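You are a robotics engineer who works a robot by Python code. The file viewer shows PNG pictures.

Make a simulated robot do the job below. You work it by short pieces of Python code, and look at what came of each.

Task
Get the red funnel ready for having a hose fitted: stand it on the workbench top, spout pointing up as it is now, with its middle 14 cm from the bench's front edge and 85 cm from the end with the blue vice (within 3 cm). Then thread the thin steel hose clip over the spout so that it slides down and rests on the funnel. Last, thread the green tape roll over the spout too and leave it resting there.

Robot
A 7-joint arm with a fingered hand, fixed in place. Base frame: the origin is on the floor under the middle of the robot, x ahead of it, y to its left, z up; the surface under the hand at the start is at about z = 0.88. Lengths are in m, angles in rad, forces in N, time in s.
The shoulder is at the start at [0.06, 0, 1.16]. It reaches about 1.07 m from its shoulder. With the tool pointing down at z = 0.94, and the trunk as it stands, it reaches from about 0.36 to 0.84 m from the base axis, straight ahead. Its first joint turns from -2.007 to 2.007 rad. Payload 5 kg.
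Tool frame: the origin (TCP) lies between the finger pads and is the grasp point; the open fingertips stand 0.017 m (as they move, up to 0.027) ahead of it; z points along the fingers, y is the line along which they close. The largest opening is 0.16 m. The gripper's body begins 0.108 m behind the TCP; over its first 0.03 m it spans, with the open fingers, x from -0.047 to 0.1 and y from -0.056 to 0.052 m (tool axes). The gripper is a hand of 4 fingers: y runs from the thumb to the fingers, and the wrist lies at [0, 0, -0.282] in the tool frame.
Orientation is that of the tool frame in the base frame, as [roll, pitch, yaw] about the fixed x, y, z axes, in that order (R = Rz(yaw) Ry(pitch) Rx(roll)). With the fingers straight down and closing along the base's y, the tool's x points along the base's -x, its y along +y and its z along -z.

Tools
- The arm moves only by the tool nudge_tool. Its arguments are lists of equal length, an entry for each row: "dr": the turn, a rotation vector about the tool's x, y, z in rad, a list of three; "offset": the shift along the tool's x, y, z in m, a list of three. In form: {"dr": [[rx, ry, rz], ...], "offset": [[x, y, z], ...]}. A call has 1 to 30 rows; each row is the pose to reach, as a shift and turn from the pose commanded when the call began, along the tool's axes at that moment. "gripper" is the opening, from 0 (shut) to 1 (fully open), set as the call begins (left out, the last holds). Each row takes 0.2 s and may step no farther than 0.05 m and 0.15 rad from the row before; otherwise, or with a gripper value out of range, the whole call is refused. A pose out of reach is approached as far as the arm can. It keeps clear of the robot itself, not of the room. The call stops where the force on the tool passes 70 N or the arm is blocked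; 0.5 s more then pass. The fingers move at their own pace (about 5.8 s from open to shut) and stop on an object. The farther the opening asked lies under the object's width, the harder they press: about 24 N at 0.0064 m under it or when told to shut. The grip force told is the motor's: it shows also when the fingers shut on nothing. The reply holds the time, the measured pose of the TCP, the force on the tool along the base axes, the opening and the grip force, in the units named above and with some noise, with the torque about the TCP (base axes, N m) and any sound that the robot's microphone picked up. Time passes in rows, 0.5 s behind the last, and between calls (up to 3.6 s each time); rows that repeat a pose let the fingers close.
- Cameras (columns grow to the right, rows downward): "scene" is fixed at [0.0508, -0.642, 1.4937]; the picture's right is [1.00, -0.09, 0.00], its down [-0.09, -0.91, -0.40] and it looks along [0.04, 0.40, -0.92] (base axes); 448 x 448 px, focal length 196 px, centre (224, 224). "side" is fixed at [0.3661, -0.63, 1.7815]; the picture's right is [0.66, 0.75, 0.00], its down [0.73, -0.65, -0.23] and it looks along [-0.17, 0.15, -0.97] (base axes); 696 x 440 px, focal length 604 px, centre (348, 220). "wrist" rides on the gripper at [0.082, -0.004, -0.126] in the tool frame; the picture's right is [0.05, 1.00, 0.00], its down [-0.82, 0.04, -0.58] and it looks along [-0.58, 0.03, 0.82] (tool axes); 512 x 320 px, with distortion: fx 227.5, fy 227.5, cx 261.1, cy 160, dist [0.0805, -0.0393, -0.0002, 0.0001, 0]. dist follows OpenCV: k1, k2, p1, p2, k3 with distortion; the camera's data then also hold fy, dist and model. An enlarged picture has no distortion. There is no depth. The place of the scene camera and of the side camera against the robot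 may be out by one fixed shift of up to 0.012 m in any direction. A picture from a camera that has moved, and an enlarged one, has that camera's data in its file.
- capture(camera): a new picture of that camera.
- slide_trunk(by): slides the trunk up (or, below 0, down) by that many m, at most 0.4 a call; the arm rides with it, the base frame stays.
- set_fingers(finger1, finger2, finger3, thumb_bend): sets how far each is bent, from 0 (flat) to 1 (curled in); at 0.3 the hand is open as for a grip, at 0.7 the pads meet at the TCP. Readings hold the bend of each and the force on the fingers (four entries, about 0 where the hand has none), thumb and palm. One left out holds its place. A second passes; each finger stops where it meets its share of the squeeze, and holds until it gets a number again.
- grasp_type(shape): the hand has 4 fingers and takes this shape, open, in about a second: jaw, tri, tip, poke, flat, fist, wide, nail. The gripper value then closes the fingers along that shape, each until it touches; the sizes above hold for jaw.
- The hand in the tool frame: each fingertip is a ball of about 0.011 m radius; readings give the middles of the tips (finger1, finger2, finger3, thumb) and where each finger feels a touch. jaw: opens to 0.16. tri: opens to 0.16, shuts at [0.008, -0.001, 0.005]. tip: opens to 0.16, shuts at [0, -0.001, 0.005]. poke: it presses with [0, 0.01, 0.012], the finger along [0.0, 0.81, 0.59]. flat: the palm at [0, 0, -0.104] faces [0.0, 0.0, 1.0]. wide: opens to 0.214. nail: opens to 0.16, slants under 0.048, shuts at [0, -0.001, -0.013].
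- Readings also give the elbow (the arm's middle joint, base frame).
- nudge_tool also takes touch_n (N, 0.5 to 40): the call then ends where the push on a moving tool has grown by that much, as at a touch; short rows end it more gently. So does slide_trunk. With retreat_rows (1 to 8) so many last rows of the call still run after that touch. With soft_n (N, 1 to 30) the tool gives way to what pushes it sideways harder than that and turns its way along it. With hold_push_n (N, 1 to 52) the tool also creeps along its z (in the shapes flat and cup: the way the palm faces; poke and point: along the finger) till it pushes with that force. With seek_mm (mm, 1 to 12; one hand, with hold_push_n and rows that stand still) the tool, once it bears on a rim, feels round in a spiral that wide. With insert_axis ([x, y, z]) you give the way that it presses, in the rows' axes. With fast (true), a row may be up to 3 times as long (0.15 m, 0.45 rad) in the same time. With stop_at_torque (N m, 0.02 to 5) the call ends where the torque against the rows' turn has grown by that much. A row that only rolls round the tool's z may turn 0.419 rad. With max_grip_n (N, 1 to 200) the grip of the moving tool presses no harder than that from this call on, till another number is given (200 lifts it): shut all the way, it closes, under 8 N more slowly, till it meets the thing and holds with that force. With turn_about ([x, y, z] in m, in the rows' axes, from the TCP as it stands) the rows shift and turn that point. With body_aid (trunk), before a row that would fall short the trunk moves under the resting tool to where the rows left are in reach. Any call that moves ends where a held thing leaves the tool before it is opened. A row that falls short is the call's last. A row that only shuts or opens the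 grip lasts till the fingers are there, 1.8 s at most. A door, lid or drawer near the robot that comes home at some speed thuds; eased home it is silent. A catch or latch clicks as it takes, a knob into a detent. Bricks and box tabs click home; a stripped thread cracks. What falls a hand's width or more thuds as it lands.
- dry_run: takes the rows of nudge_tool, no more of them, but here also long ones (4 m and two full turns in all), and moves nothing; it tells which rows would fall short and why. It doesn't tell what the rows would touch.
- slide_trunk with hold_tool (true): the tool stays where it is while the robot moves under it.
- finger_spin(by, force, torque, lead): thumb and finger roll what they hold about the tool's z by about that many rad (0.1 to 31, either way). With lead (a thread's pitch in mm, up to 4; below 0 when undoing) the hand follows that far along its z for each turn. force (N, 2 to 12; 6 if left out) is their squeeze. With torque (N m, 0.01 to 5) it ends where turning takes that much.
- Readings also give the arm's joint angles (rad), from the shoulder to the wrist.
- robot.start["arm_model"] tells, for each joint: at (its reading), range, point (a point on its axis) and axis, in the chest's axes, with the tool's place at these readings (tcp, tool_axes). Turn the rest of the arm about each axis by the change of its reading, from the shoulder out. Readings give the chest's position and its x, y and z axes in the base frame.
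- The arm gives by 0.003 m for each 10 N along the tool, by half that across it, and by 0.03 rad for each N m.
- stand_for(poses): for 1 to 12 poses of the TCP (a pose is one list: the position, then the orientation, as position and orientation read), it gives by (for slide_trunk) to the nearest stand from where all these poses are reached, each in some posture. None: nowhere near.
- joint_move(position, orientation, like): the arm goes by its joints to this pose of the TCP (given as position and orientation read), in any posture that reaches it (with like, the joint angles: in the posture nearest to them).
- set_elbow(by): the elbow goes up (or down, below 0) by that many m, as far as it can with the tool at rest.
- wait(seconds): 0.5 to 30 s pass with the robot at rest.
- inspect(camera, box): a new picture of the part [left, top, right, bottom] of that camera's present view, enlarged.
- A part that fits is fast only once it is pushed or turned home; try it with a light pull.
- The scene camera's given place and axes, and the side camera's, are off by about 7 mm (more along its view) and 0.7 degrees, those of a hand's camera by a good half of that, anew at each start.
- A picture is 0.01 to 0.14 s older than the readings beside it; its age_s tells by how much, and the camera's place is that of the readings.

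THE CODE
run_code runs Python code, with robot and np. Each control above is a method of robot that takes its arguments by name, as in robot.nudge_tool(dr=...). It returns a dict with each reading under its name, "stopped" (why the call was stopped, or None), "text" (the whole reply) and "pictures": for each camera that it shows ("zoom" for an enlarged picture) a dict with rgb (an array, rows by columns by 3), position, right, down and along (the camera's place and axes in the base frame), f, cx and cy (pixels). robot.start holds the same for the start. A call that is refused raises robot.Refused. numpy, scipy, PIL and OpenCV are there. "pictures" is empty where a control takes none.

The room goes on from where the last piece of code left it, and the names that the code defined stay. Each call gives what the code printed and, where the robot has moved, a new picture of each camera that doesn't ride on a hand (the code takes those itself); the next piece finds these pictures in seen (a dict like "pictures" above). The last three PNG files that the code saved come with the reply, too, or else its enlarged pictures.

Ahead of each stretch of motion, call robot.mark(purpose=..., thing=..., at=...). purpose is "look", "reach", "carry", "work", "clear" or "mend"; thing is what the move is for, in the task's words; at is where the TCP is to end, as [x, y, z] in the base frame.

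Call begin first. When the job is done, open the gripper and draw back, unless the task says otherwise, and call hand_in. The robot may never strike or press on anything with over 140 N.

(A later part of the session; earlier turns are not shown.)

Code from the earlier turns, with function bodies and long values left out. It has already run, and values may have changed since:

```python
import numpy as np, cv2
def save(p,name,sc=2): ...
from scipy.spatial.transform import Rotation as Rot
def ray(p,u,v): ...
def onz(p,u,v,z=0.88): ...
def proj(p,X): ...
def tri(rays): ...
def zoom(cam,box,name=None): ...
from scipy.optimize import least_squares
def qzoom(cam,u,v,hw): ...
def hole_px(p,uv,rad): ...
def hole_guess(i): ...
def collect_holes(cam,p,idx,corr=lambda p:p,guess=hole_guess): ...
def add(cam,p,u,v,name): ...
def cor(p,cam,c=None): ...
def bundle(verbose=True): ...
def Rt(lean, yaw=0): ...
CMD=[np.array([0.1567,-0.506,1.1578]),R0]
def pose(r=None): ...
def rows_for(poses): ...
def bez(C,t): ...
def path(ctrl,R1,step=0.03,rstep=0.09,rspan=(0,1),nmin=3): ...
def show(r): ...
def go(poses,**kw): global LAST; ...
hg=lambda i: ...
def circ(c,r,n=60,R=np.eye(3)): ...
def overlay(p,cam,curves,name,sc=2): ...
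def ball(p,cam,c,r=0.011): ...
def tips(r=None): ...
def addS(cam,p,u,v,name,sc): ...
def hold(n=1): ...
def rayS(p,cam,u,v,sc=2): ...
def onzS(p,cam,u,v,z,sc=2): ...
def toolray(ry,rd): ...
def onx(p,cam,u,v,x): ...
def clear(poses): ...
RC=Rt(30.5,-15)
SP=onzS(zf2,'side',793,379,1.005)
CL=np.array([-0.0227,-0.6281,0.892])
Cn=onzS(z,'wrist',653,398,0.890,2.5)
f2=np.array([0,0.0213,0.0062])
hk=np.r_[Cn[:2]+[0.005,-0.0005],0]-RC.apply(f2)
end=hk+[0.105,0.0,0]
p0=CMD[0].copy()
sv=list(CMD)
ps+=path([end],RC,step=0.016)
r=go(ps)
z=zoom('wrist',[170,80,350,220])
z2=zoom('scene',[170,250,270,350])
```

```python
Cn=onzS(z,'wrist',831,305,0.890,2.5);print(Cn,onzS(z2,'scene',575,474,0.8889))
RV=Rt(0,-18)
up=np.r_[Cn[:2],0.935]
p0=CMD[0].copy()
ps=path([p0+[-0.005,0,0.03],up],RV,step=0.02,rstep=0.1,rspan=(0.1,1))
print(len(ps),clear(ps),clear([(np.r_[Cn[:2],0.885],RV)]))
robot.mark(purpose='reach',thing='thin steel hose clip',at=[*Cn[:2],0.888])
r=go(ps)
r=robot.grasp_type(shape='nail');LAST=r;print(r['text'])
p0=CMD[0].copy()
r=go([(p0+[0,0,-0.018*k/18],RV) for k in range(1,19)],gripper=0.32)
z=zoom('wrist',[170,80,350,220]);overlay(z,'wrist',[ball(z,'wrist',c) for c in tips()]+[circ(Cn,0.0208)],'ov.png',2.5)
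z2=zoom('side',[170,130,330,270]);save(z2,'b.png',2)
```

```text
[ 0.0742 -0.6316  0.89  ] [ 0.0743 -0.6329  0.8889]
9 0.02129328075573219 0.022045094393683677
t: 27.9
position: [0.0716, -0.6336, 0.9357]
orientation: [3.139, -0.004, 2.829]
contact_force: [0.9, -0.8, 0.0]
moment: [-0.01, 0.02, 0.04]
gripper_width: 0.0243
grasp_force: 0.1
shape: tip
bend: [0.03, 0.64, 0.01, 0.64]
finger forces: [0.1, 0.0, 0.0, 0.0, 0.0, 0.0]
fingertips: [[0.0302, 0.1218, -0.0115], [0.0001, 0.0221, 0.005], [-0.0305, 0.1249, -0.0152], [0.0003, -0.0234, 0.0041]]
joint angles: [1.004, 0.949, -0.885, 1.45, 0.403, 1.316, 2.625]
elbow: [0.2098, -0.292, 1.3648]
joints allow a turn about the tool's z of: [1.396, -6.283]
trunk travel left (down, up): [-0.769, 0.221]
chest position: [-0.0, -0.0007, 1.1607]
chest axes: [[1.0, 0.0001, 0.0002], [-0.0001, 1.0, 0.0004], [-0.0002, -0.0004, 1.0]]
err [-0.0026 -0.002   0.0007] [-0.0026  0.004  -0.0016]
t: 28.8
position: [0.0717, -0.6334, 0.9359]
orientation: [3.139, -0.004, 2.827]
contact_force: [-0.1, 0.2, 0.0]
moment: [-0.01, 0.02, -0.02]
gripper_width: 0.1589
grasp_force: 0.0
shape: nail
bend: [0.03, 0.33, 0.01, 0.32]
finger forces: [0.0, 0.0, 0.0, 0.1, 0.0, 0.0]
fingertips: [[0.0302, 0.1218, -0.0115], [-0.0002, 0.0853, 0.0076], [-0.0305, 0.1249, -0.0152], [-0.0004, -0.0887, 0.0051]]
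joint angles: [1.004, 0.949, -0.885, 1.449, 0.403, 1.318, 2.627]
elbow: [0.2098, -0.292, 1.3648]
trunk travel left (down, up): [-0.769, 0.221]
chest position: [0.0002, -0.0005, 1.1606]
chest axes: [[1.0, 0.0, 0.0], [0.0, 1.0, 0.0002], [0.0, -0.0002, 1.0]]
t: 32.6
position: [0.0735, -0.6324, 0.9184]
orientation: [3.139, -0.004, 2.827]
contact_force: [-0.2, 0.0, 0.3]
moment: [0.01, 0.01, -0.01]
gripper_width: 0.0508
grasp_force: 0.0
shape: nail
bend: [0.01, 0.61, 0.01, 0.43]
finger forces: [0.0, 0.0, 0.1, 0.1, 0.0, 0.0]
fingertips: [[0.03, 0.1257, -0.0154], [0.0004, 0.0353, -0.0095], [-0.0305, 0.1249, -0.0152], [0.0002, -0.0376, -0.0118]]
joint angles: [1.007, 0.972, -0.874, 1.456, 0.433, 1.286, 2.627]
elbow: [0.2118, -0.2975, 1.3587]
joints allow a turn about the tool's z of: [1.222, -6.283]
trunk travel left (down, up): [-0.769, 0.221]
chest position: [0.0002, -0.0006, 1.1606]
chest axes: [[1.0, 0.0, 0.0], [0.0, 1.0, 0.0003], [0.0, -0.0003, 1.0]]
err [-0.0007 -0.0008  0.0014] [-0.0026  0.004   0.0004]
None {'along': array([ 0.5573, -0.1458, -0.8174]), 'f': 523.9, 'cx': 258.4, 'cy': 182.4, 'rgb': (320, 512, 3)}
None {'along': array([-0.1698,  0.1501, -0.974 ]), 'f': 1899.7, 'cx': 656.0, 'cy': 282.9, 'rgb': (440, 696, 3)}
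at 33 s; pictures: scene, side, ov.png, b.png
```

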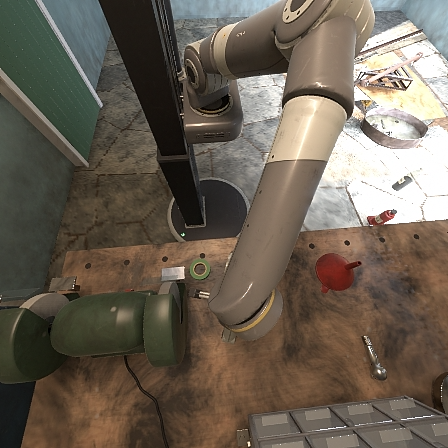

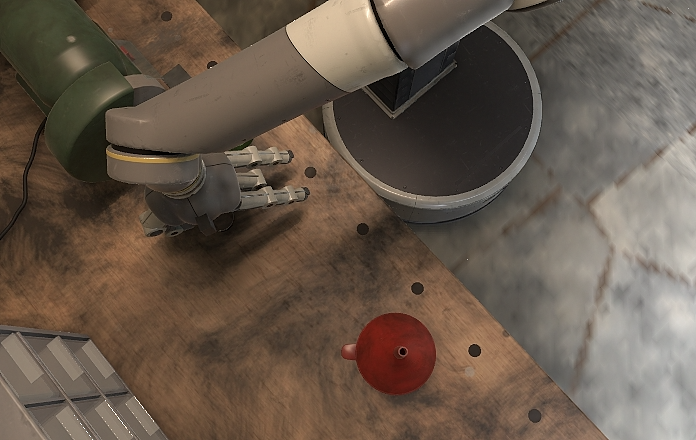

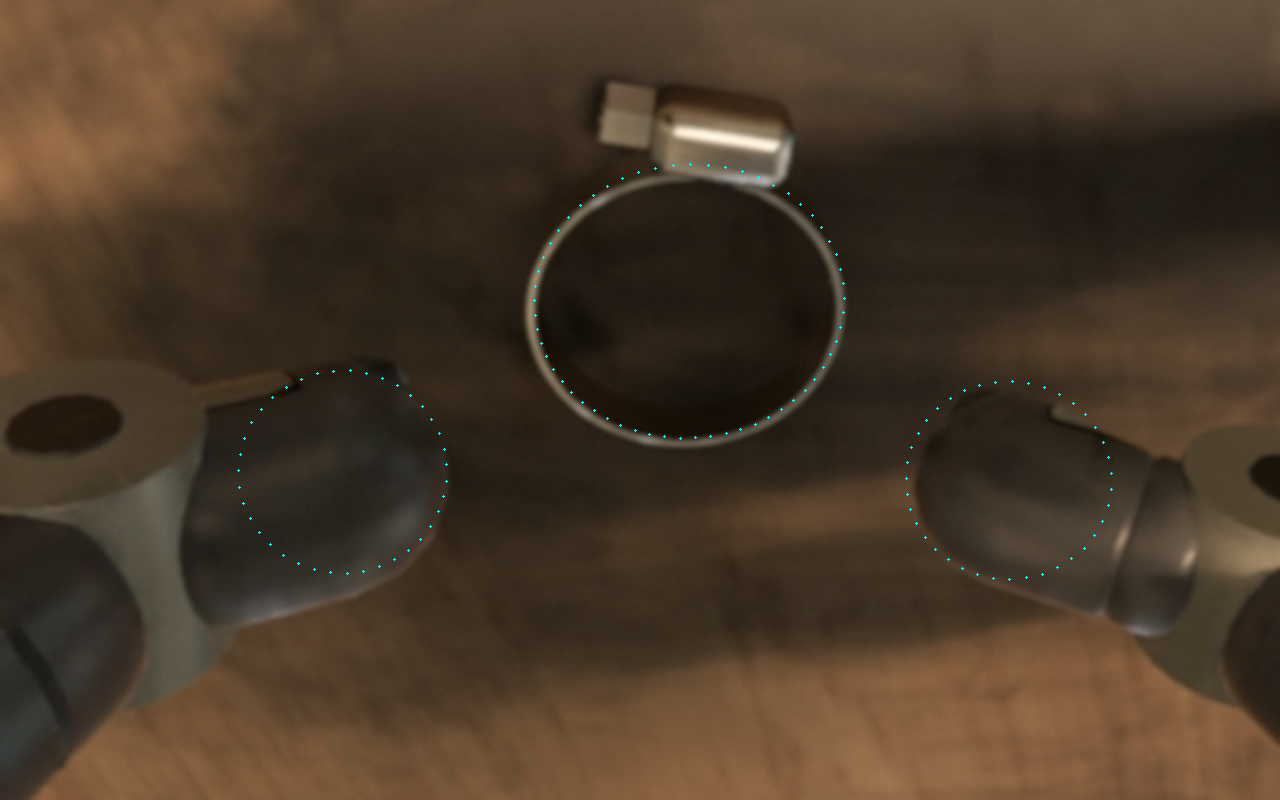

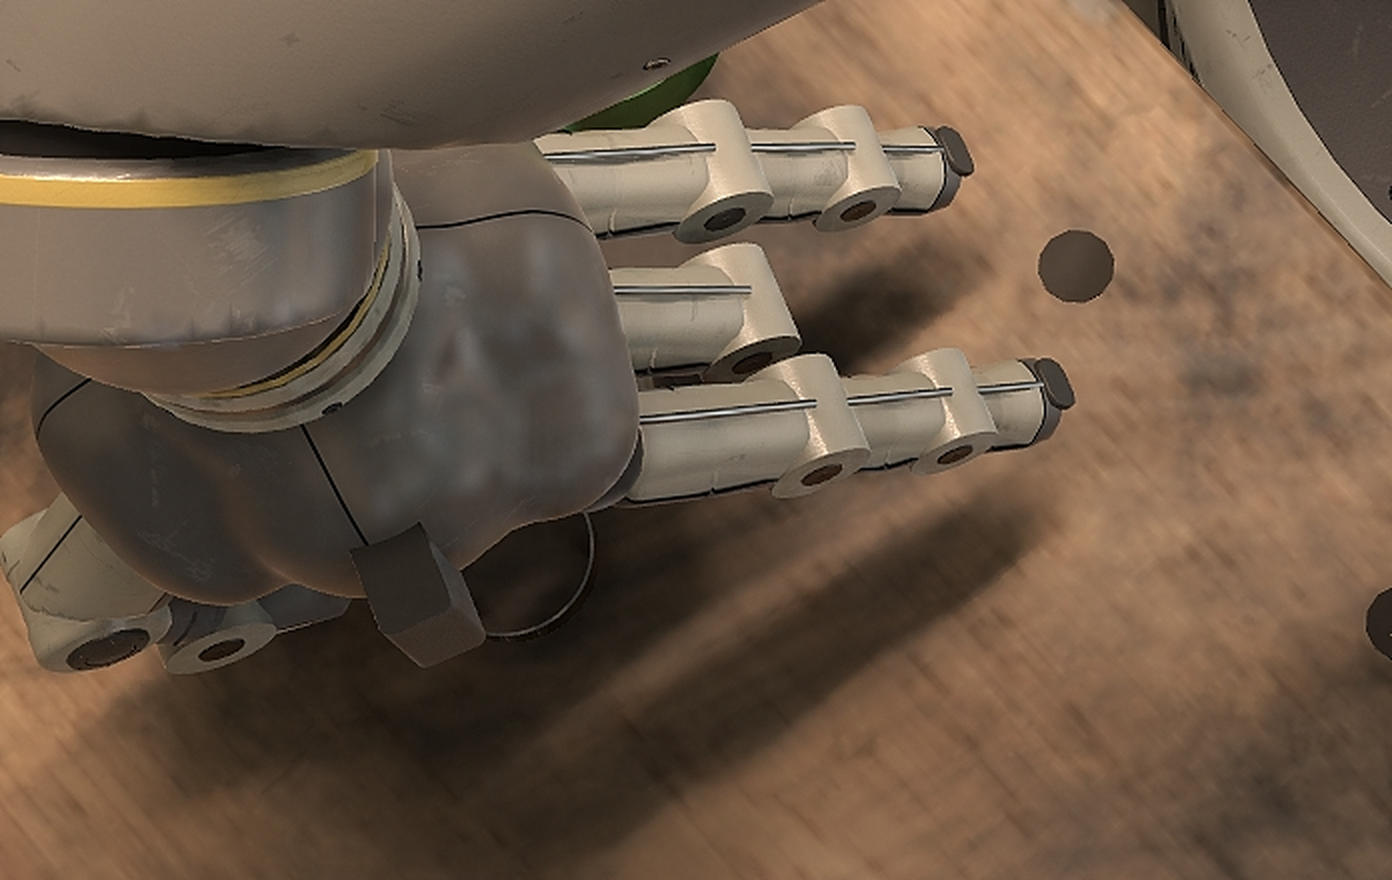

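```python
Cw=onzS(z,'wrist',686,313,0.8905,2.5);print(Cw)
g=np.r_[(Cw[:2]+Cn[:2])/2+[0.0005,0.0007],0.884]
p0=CMD[0].copy()
ps=[(g+[0,0,dz],RV) for dz in(0.028,0.022,0.016,0.011,0.007,0.004,0.002,0,-0.002,-0.004)]
r=go(ps,touch_n=3)
z=zoom('wrist',[170,80,350,220]);overlay(z,'wrist',[ball(z,'wrist',c) for c in tips()]+[circ(Cw,0.0208)],'ov.png',2.5)
print(tips())
```

```text
[ 0.0743 -0.632   0.8905]
t: 35.0
position: [0.0726, -0.6329, 0.8816]
orientation: [3.139, -0.004, 2.829]
contact_force: [0.3, -0.1, 1.9]
moment: [-0.03, 0.01, -0.04]
gripper_width: 0.0506
grasp_force: 0.1
shape: nail
bend: [0.01, 0.61, 0.01, 0.43]
finger forces: [0.0, 0.8, 0.0, 0.0, 1.2, 0.1]
fingertips: [[0.03, 0.1257, -0.0154], [0.0004, 0.0353, -0.0095], [-0.0305, 0.1249, -0.0152], [0.0002, -0.0376, -0.0118]]
touch: [-, [-0.0035, 0.0312, 0.0019], -, [-0.004, -0.0326, 0.0019]]
joint angles: [1.019, 1.025, -0.85, 1.463, 0.496, 1.227, 2.623]
elbow: [0.2149, -0.3068, 1.3388]
joints allow a turn about the tool's z of: [1.047, -6.283]
trunk travel left (down, up): [-0.769, 0.221]
chest position: [0.0003, -0.0004, 1.1607]
chest axes: [[1.0, 0.0, -0.0001], [0.0, 1.0, 0.0001], [0.0001, -0.0001, 1.0]]
err [-0.0022 -0.0018  0.0016] [-0.0026  0.004  -0.0016]
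None {'along': array([ 0.5558, -0.1452, -0.8185]), 'f': 523.9, 'cx': 258.4, 'cy': 182.4, 'rgb': (320, 512, 3)}
[[ 0.0828 -0.5041  0.8974]
 [ 0.0831 -0.5992  0.8912]
 [ 0.1401 -0.5235  0.897 ]
 [ 0.0609 -0.6687  0.8933]]
at 35 s; pictures: scene, side, ov.png
```

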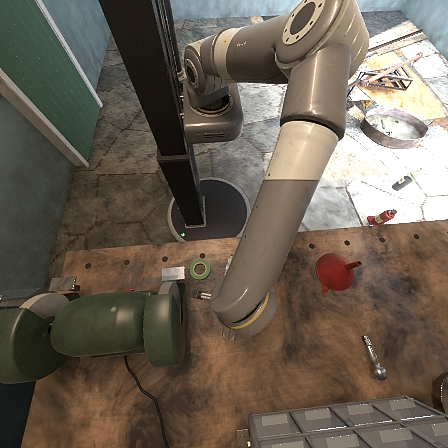

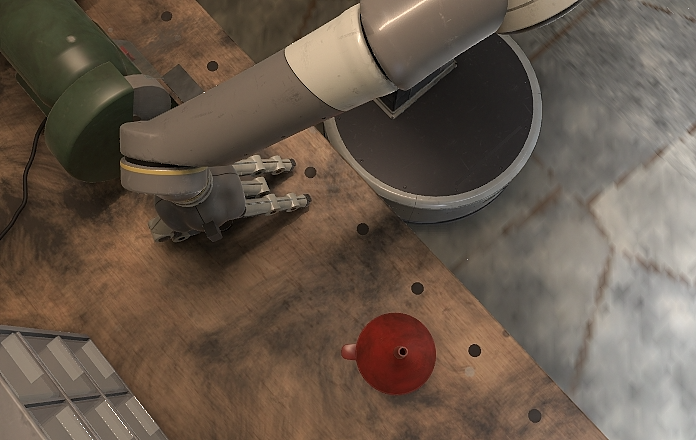

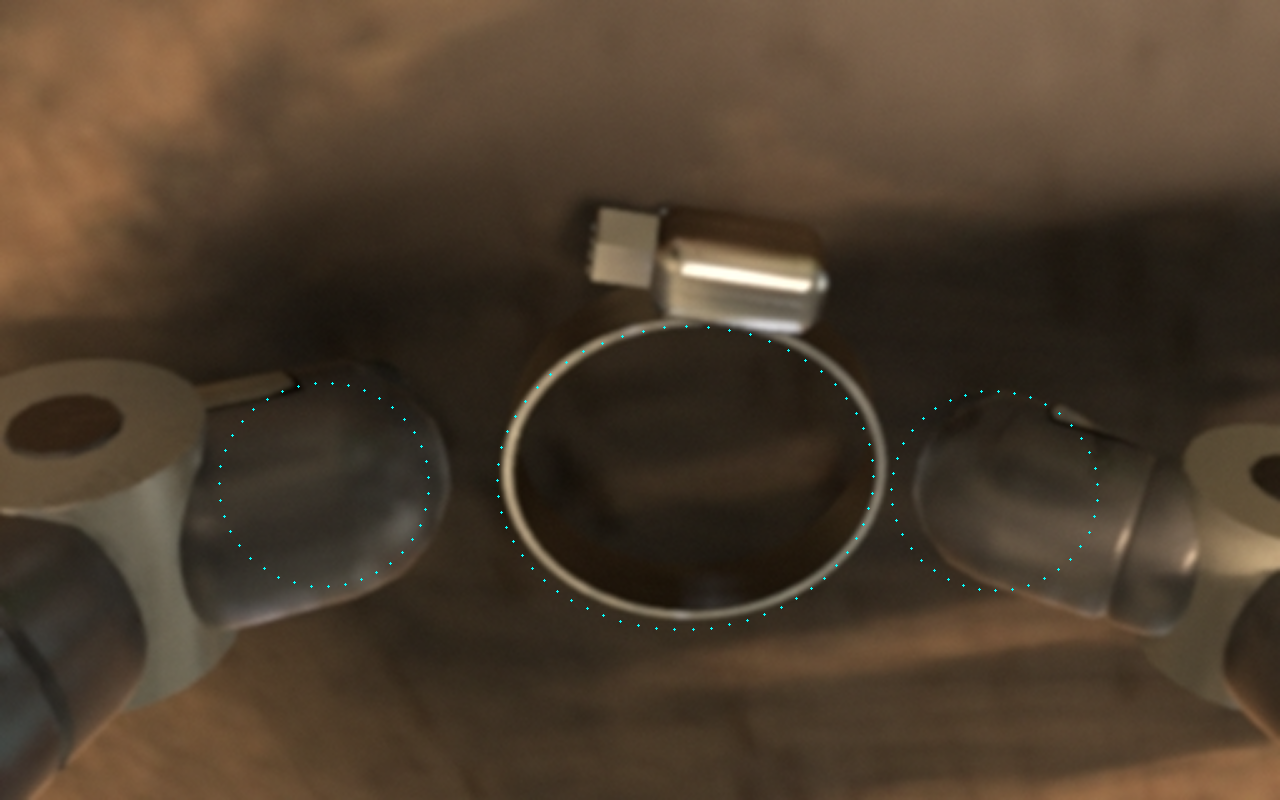

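```python
r=go(hold(6),gripper=0.0,max_grip_n=5,hold_push_n=3)
z=zoom('wrist',[170,80,350,220]);overlay(z,'wrist',[ball(z,'wrist',c) for c in tips()]+[circ(Cw,0.0208)],'ov.png',2.5)
```

```text
t: 37.7
position: [0.0733, -0.6316, 0.8837]
orientation: [3.124, -0.004, 2.83]
contact_force: [1.3, 2.2, 6.1]
mean force: [0.39, 1.52, 5.68]
moment: [0.53, -0.05, -0.09]
gripper_width: 0.032
grasp_force: 5.5
shape: nail
bend: [0.15, 0.68, 0.12, 0.51]
finger forces: [4.0, 3.9, 1.0, 0.0, 4.2, 0.1]
fingertips: [[0.0307, 0.1086, -0.0033], [0.0004, 0.0259, -0.0121], [-0.0302, 0.1122, -0.0043], [-0.0002, -0.0314, -0.014]]
touch: [[0.0297, 0.1085, 0.005], [-0.001, 0.0171, -0.0096], [-0.0305, 0.1109, 0.0046], [0.0016, -0.0234, -0.0029]]
joint angles: [1.025, 1.028, -0.85, 1.447, 0.478, 1.255, 2.623]
elbow: [0.2135, -0.3116, 1.3385]
joints allow a turn about the tool's z of: [1.047, -6.283]
trunk travel left (down, up): [-0.769, 0.221]
chest position: [0.0002, -0.0001, 1.1606]
chest axes: [[1.0, 0.0, 0.0], [0.0, 1.0, -0.0002], [0.0, 0.0002, 1.0]]
err [-0.0015 -0.0005  0.0037] [-0.0176  0.004  -0.0025]
None {'along': array([ 0.5591, -0.1353, -0.818 ]), 'f': 523.9, 'cx': 258.4, 'cy': 182.4, 'rgb': (320, 512, 3)}
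at 38 s; pictures: scene, side, ov.png
```

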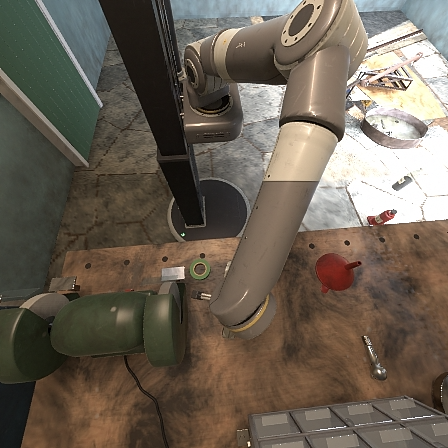

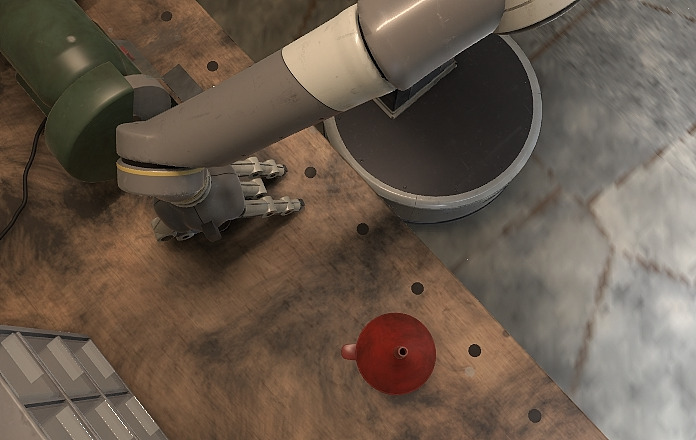

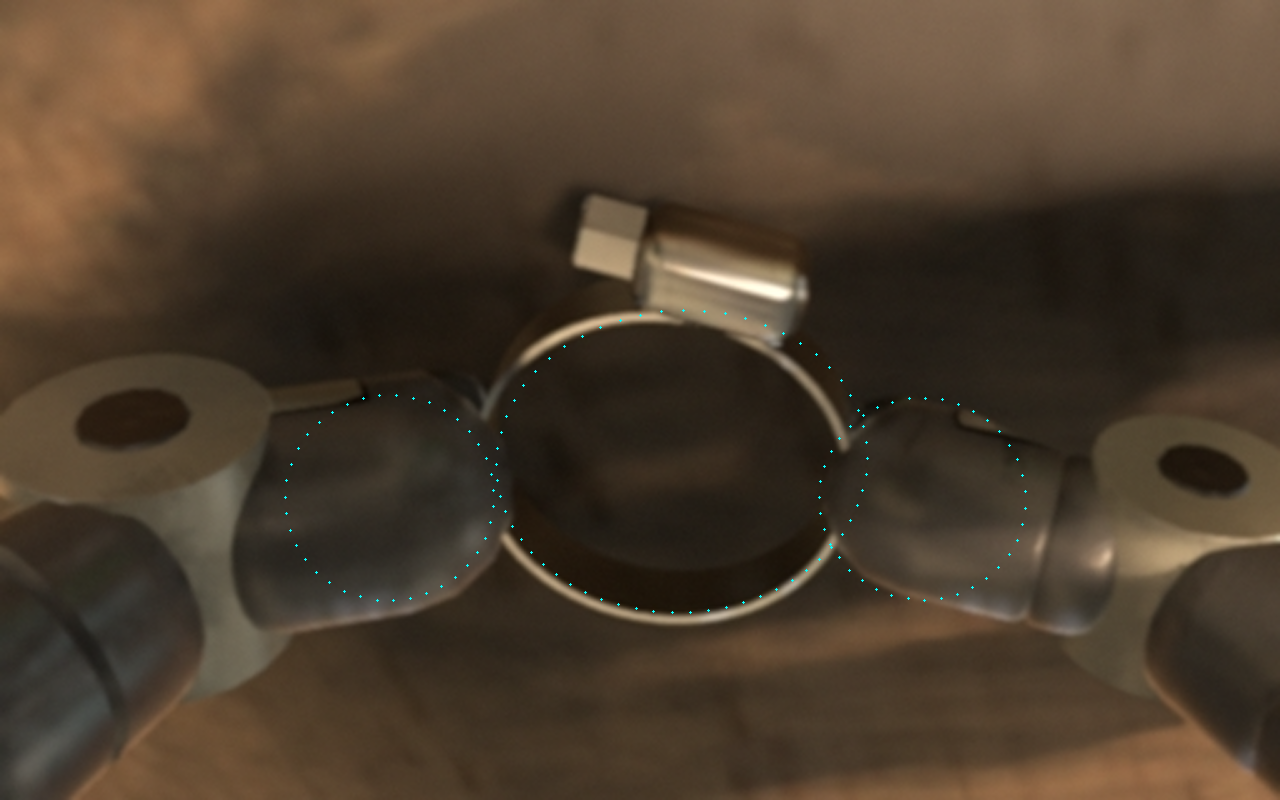

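```python
CMD[0]=np.r_[CMD[0][:2],0.882]
p0=CMD[0].copy()
robot.mark(purpose='carry',thing='thin steel hose clip',at=[0.397,-0.572,0.95])
r=go([(p0+[0,0,d],RV) for d in(0.005,0.013,0.021,0.029)])
z=zoom('wrist',[170,80,350,220]);overlay(z,'wrist',[ball(z,'wrist',c) for c in tips()],'ov.png',2.5)
z2=zoom('side',[170,180,287,254]);save(z2,'b.png',2)
```

```text
t: 38.8
position: [0.0732, -0.6312, 0.9115]
orientation: [3.14, -0.004, 2.829]
contact_force: [0.8, 0.0, -0.7]
moment: [-0.05, -0.04, 0.0]
gripper_width: 0.032
grasp_force: 4.8
shape: nail
bend: [0.2, 0.68, 0.13, 0.51]
finger forces: [0.0, 3.9, 0.1, 0.0, 4.2, 0.0]
fingertips: [[0.0299, 0.1017, 0.001], [-0.0004, 0.0256, -0.0111], [-0.0306, 0.1106, -0.0027], [0.0003, -0.0313, -0.0128]]
touch: [-, [-0.0013, 0.0172, -0.0097], -, [0.0017, -0.0229, -0.0027]]
joint angles: [1.005, 0.983, -0.876, 1.463, 0.452, 1.274, 2.62]
elbow: [0.2147, -0.2969, 1.3531]
joints allow a turn about the tool's z of: [1.222, -6.283]
trunk travel left (down, up): [-0.769, 0.221]
chest position: [0.0002, -0.0004, 1.1606]
chest axes: [[1.0, -0.0001, 0.0], [0.0001, 1.0, 0.0001], [0.0, -0.0001, 1.0]]
err [-0.0016 -0.0001  0.0005] [-0.0016  0.004  -0.0016]
None {'along': array([ 0.5559, -0.1458, -0.8184]), 'f': 523.9, 'cx': 258.4, 'cy': 182.4, 'rgb': (320, 512, 3)}
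None {'along': array([-0.1698,  0.1501, -0.974 ]), 'f': 3594.0, 'cx': 1058.5, 'cy': 237.8, 'rgb': (440, 696, 3)}
at 39 s; pictures: scene, side, ov.png, b.png
```

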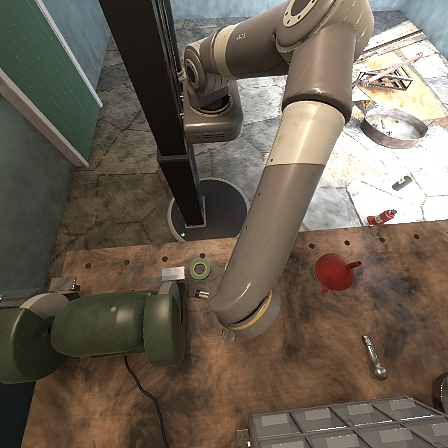

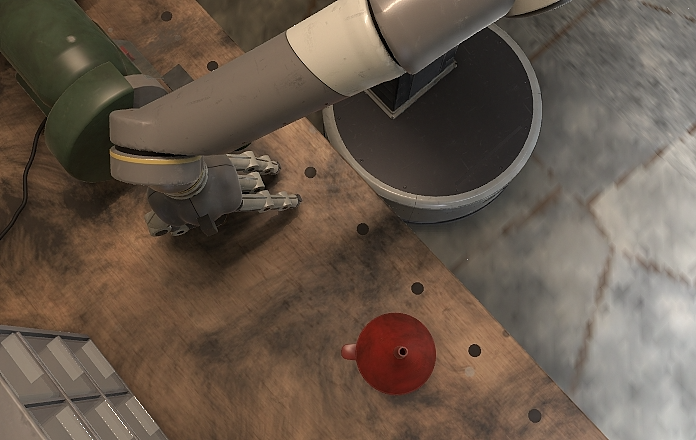

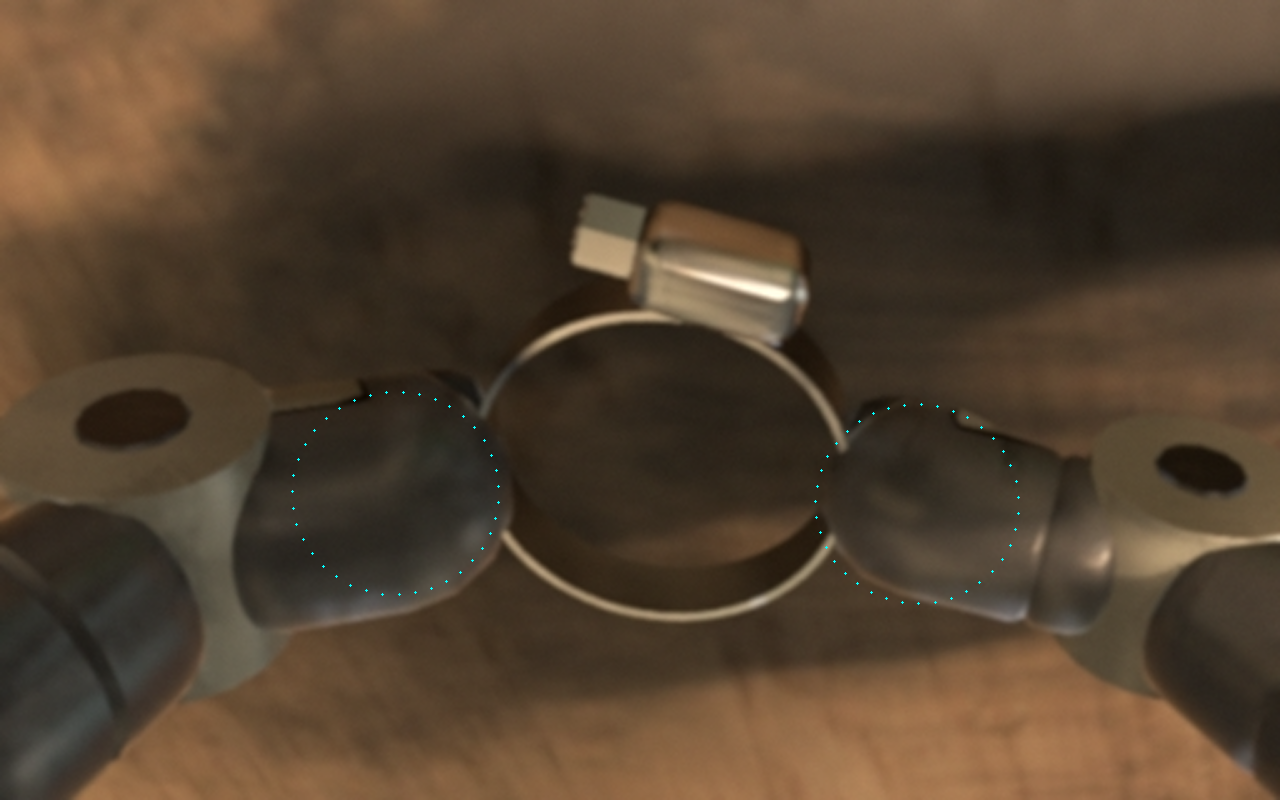

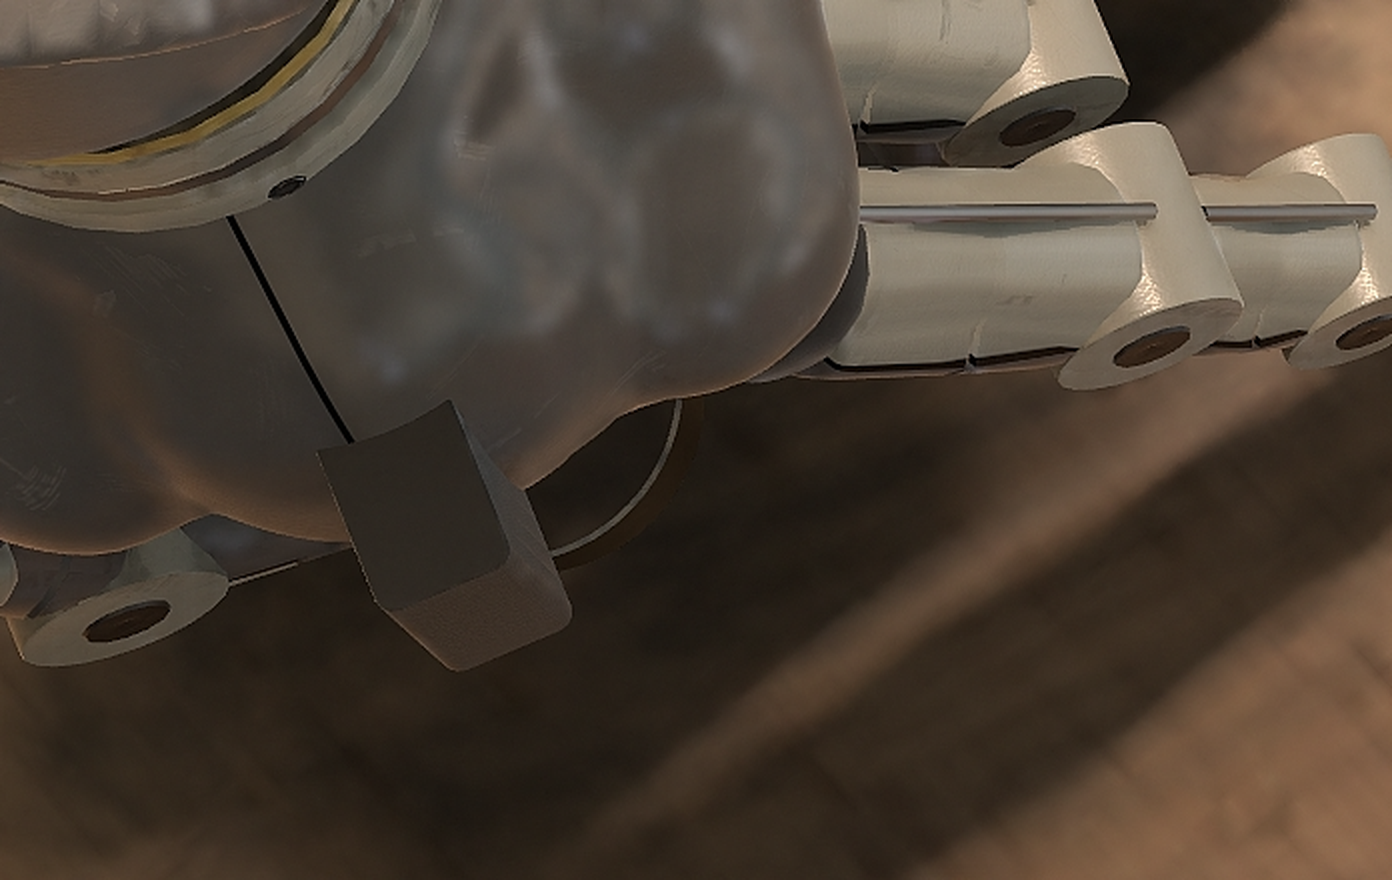

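```python
def fit_ring(zp,pts,rad,sc,c0):
    rays=[toolray(rayS(zp,'wrist',u,v,sc),LAST) for u,v in pts]
    def res(x):
        n=Rot.from_rotvec([x[3],x[4],0]).apply([0,0,1]);out=[]
        for o,d in rays:
            X=o+d*((x[:3]-o)@n)/(d@n);out.append((np.linalg.norm(X-x[:3])-rad)/0.0003)
        return out+[(x[2]-c0[2])/0.002]
    sol=least_squares(res,[*c0,0,0]);return sol.x,np.abs(sol.fun).max()
x,e=fit_ring(z,[(486,410),(520,362),(580,324),(640,316),(790,364),(825,405),(843,445),(832,540),(790,583),(730,611),(675,618),(610,609),(550,580),(507,536)],0.0208,2.5,[0,-0.002,-0.009]);print(x,e)
ringc=x[:3].copy(); tilt=Rot.from_rotvec([x[3],x[4],0])
RT=Rt(0,-5)*tilt.inv()
print(RT.apply(tilt.apply([0,0,1])))
assert np.abs(x[3:]).max()<0.22
over=np.r_[SP[:2],1.036]-RT.apply(ringc)
p0=CMD[0].copy()
ps=path([p0+[0.02,0,0.14],over+[-0.04,0,0.05],over],RT,step=0.028)
print(np.array([p for p,R in ps]));print(robot.dry_run(**rows_for(ps+[(over-[0,0,0.09],RT)]))['text'])
r=go(ps)
z=zoom('wrist',[160,50,360,210]);overlay(z,'wrist',[ball(z,'wrist',c) for c in tips()]+[circ(SP,0.0062),circ([*SP[:2],1.036],0.0208)],'ov.png',2.5)
z2=zoom('scene',[300,215,420,335]);overlay(z2,'scene',[circ(SP,0.0062),circ([*SP[:2],1.036],0.0208)],'b.png',2)
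```

```text
[-0.0004 -0.0027 -0.0079 -0.1161 -0.0012] 0.6531539827479839
[-0.  0. -1.]
[[ 0.0752 -0.6311  0.9139]
 [ 0.077  -0.631   0.9224]
 [ 0.0813 -0.6304  0.9362]
 [ 0.0903 -0.6289  0.9544]
 [ 0.1058 -0.626   0.9751]
 [ 0.1257 -0.622   0.9937]
 [ 0.1482 -0.6174  1.009 ]
 [ 0.1722 -0.6124  1.0215]
 [ 0.1973 -0.6071  1.0315]
 [ 0.2232 -0.6017  1.0394]
 [ 0.2495 -0.5962  1.0452]
 [ 0.2763 -0.5908  1.0491]
 [ 0.3032 -0.5853  1.051 ]
 [ 0.3303 -0.5801  1.0505]
 [ 0.3558 -0.5755  1.0472]
 [ 0.3751 -0.5724  1.0419]
 [ 0.388  -0.5708  1.0355]
 [ 0.3947 -0.5703  1.03  ]
 [ 0.3967 -0.5702  1.0278]]
every row is in reach
fingertips at the last pose, as now bent (base frame): [[0.374, -0.467, 0.925], [0.397, -0.545, 0.947], [0.434, -0.464, 0.928], [0.393, -0.6, 0.954]]
t: 43.0
position: [0.3944, -0.5705, 1.0288]
orientation: [-3.029, 0.003, 3.056]
contact_force: [0.5, 0.2, -0.7]
moment: [0.02, 0.0, 0.04]
gripper_width: 0.0321
grasp_force: 5.1
shape: nail
bend: [0.22, 0.67, 0.13, 0.5]
finger forces: [0.0, 4.8, 0.1, 0.0, 5.2, 0.0]
fingertips: [[0.0299, 0.0997, 0.0023], [0.0002, 0.0256, -0.0112], [-0.0306, 0.1106, -0.0027], [-0.0006, -0.0307, -0.0138]]
touch: [-, [-0.0009, 0.0185, -0.0111], -, [0.0014, -0.0233, -0.003]]
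joint angles: [0.368, 0.96, -1.15, 1.377, 0.436, 1.468, 2.848]
elbow: [0.3528, -0.1508, 1.3686]
joints allow a turn about the tool's z of: [1.047, -6.283]
trunk travel left (down, up): [-0.769, 0.221]
chest position: [-0.0003, 0.0005, 1.1602]
chest axes: [[1.0, 0.0, 0.0001], [0.0, 1.0, 0.0003], [-0.0001, -0.0003, 1.0]]
err [-0.0023 -0.0003  0.001 ] [-0.0035 -0.0044 -0.0013]
None {'along': array([ 0.5691, -0.112 , -0.8147]), 'f': 460.6, 'cx': 258.1, 'cy': 218.9, 'rgb': (320, 512, 3)}
None {'along': array([ 0.0376,  0.3993, -0.9161]), 'f': 729.9, 'cx': -283.7, 'cy': 33.6, 'rgb': (448, 448, 3)}
at 43 s; pictures: scene, side, ov.png, b.png
```

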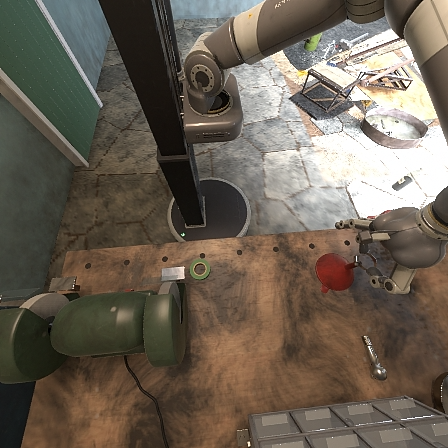

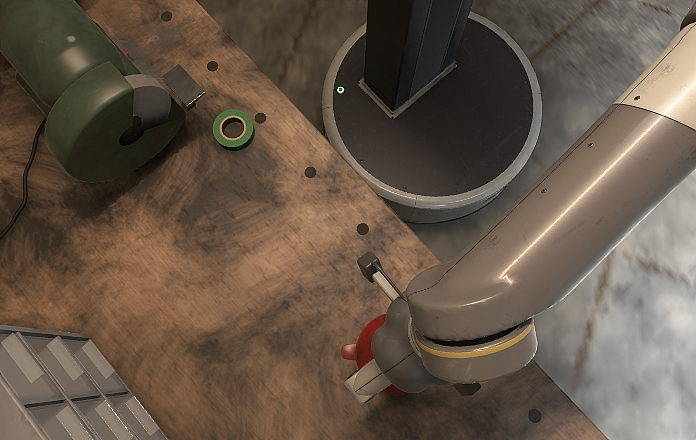

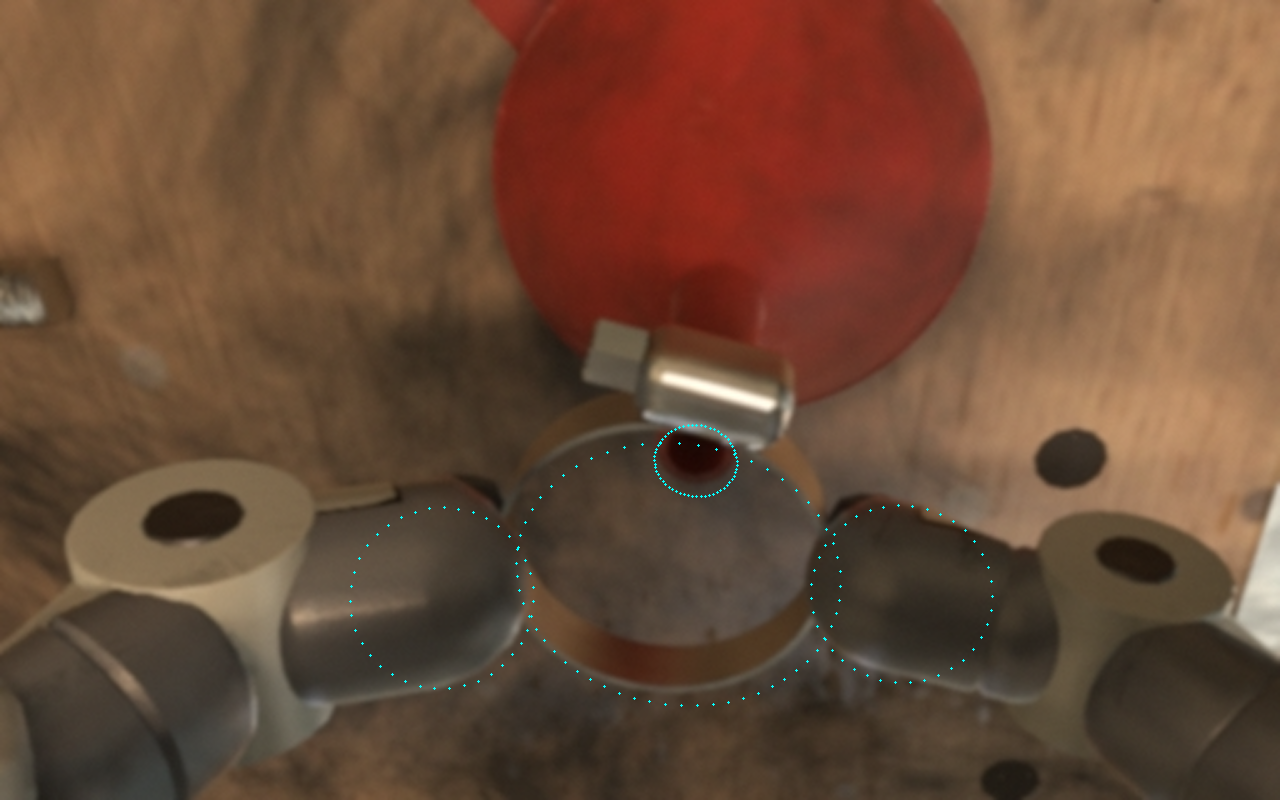

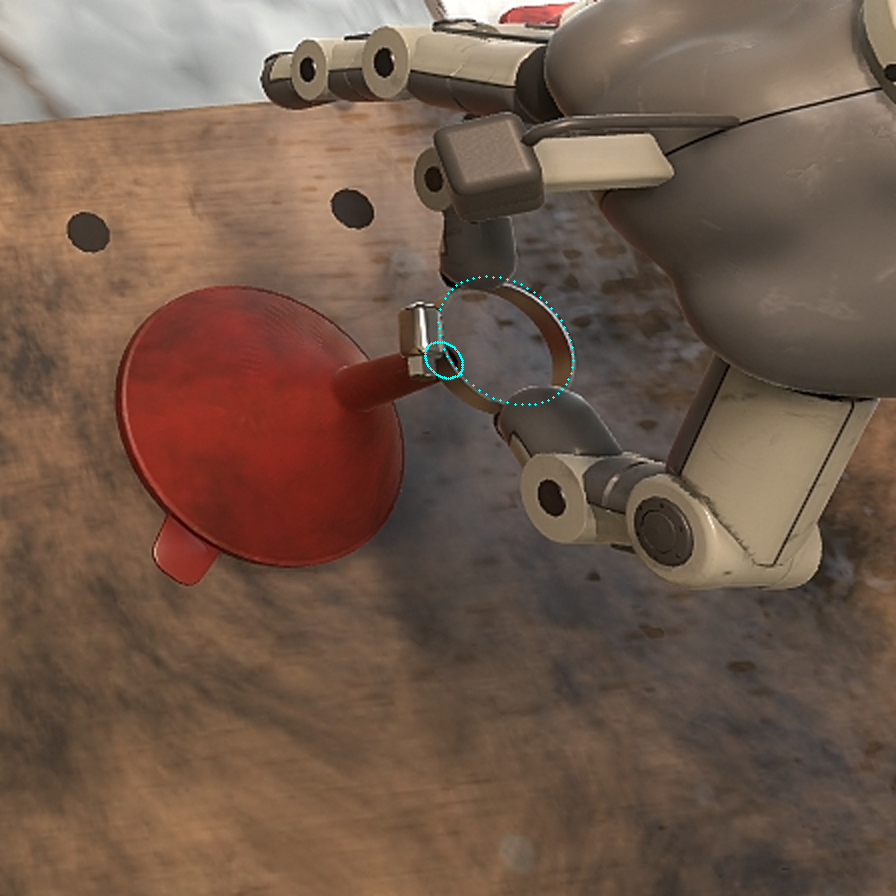

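```python
low=over+[0.0008,0,-0.078]
robot.mark(purpose='carry',thing='thin steel hose clip',at=(low-[0,0,0.013]).tolist())
r=go(path([low],RT,step=0.014))
if not r['stopped']:
    r=go([(low-[0,0,d],RT) for d in(0.004,0.007,0.009,0.011,0.013,0.015,0.017)],touch_n=2)
z=zoom('wrist',[160,60,360,250]);save(z,'ov.png',2.5)
z2=zoom('scene',[305,230,385,310]);save(z2,'b.png',2)
```

```text
t: 44.8
position: [0.3953, -0.5712, 0.9512]
orientation: [-3.029, 0.003, 3.056]
contact_force: [-0.3, -0.1, -0.4]
moment: [0.0, -0.02, -0.01]
gripper_width: 0.0321
grasp_force: 5.6
shape: nail
bend: [0.22, 0.67, 0.13, 0.5]
finger forces: [0.1, 4.8, 0.1, 0.0, 5.2, 0.0]
fingertips: [[0.0299, 0.0997, 0.0023], [0.0002, 0.0256, -0.0112], [-0.0306, 0.1106, -0.0027], [-0.0006, -0.0307, -0.0138]]
touch: [-, [-0.002, 0.0183, -0.0096], -, [0.0019, -0.023, -0.0033]]
joint angles: [0.377, 1.052, -1.096, 1.435, 0.574, 1.328, 2.854]
elbow: [0.3705, -0.1629, 1.337]
joints allow a turn about the tool's z of: [0.873, -6.283]
trunk travel left (down, up): [-0.769, 0.221]
chest position: [-0.0001, 0.0006, 1.1602]
chest axes: [[1.0, 0.0, -0.0001], [0.0, 1.0, 0.0002], [0.0001, -0.0002, 1.0]]
err [-0.0022 -0.001   0.0014] [-0.0035 -0.0044 -0.0013]
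t: 46.3
position: [0.3965, -0.5707, 0.9413]
orientation: [-3.029, 0.003, 3.056]
contact_force: [-0.3, 0.1, 1.5]
moment: [0.02, 0.02, -0.01]
gripper_width: 0.032
grasp_force: 4.2
shape: nail
bend: [0.22, 0.68, 0.13, 0.5]
finger forces: [0.1, 5.0, 0.0, 0.0, 5.3, 0.1]
fingertips: [[0.0299, 0.0997, 0.0023], [-0.0005, 0.0259, -0.0117], [-0.0306, 0.1106, -0.0027], [-0.0006, -0.0307, -0.0138]]
touch: [-, [-0.0012, 0.0172, -0.0115], -, [0.0019, -0.0226, -0.0031]]
joint angles: [0.379, 1.063, -1.089, 1.438, 0.592, 1.312, 2.854]
elbow: [0.3661, -0.1592, 1.3365]
joints allow a turn about the tool's z of: [0.873, -6.283]
trunk travel left (down, up): [-0.77, 0.22]
chest position: [-0.0001, 0.0007, 1.1601]
chest axes: [[1.0, 0.0, 0.0], [0.0, 1.0, 0.0001], [0.0, -0.0001, 1.0]]
stopped in row 5: the force on the tool changed by as much as was asked; the commanded pose now lies on the row's line, as far along as the tool got
err [0. 0. 0.] [0. 0. 0.]
None {'along': array([ 0.5702, -0.1134, -0.8137]), 'f': 387.9, 'cx': 257.7, 'cy': 168.1, 'rgb': (320, 512, 3)}
None {'along': array([ 0.0376,  0.3993, -0.9161]), 'f': 1094.9, 'cx': -453.6, 'cy': -33.6, 'rgb': (448, 448, 3)}
at 46 s; pictures: scene, side, ov.png, b.png
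```

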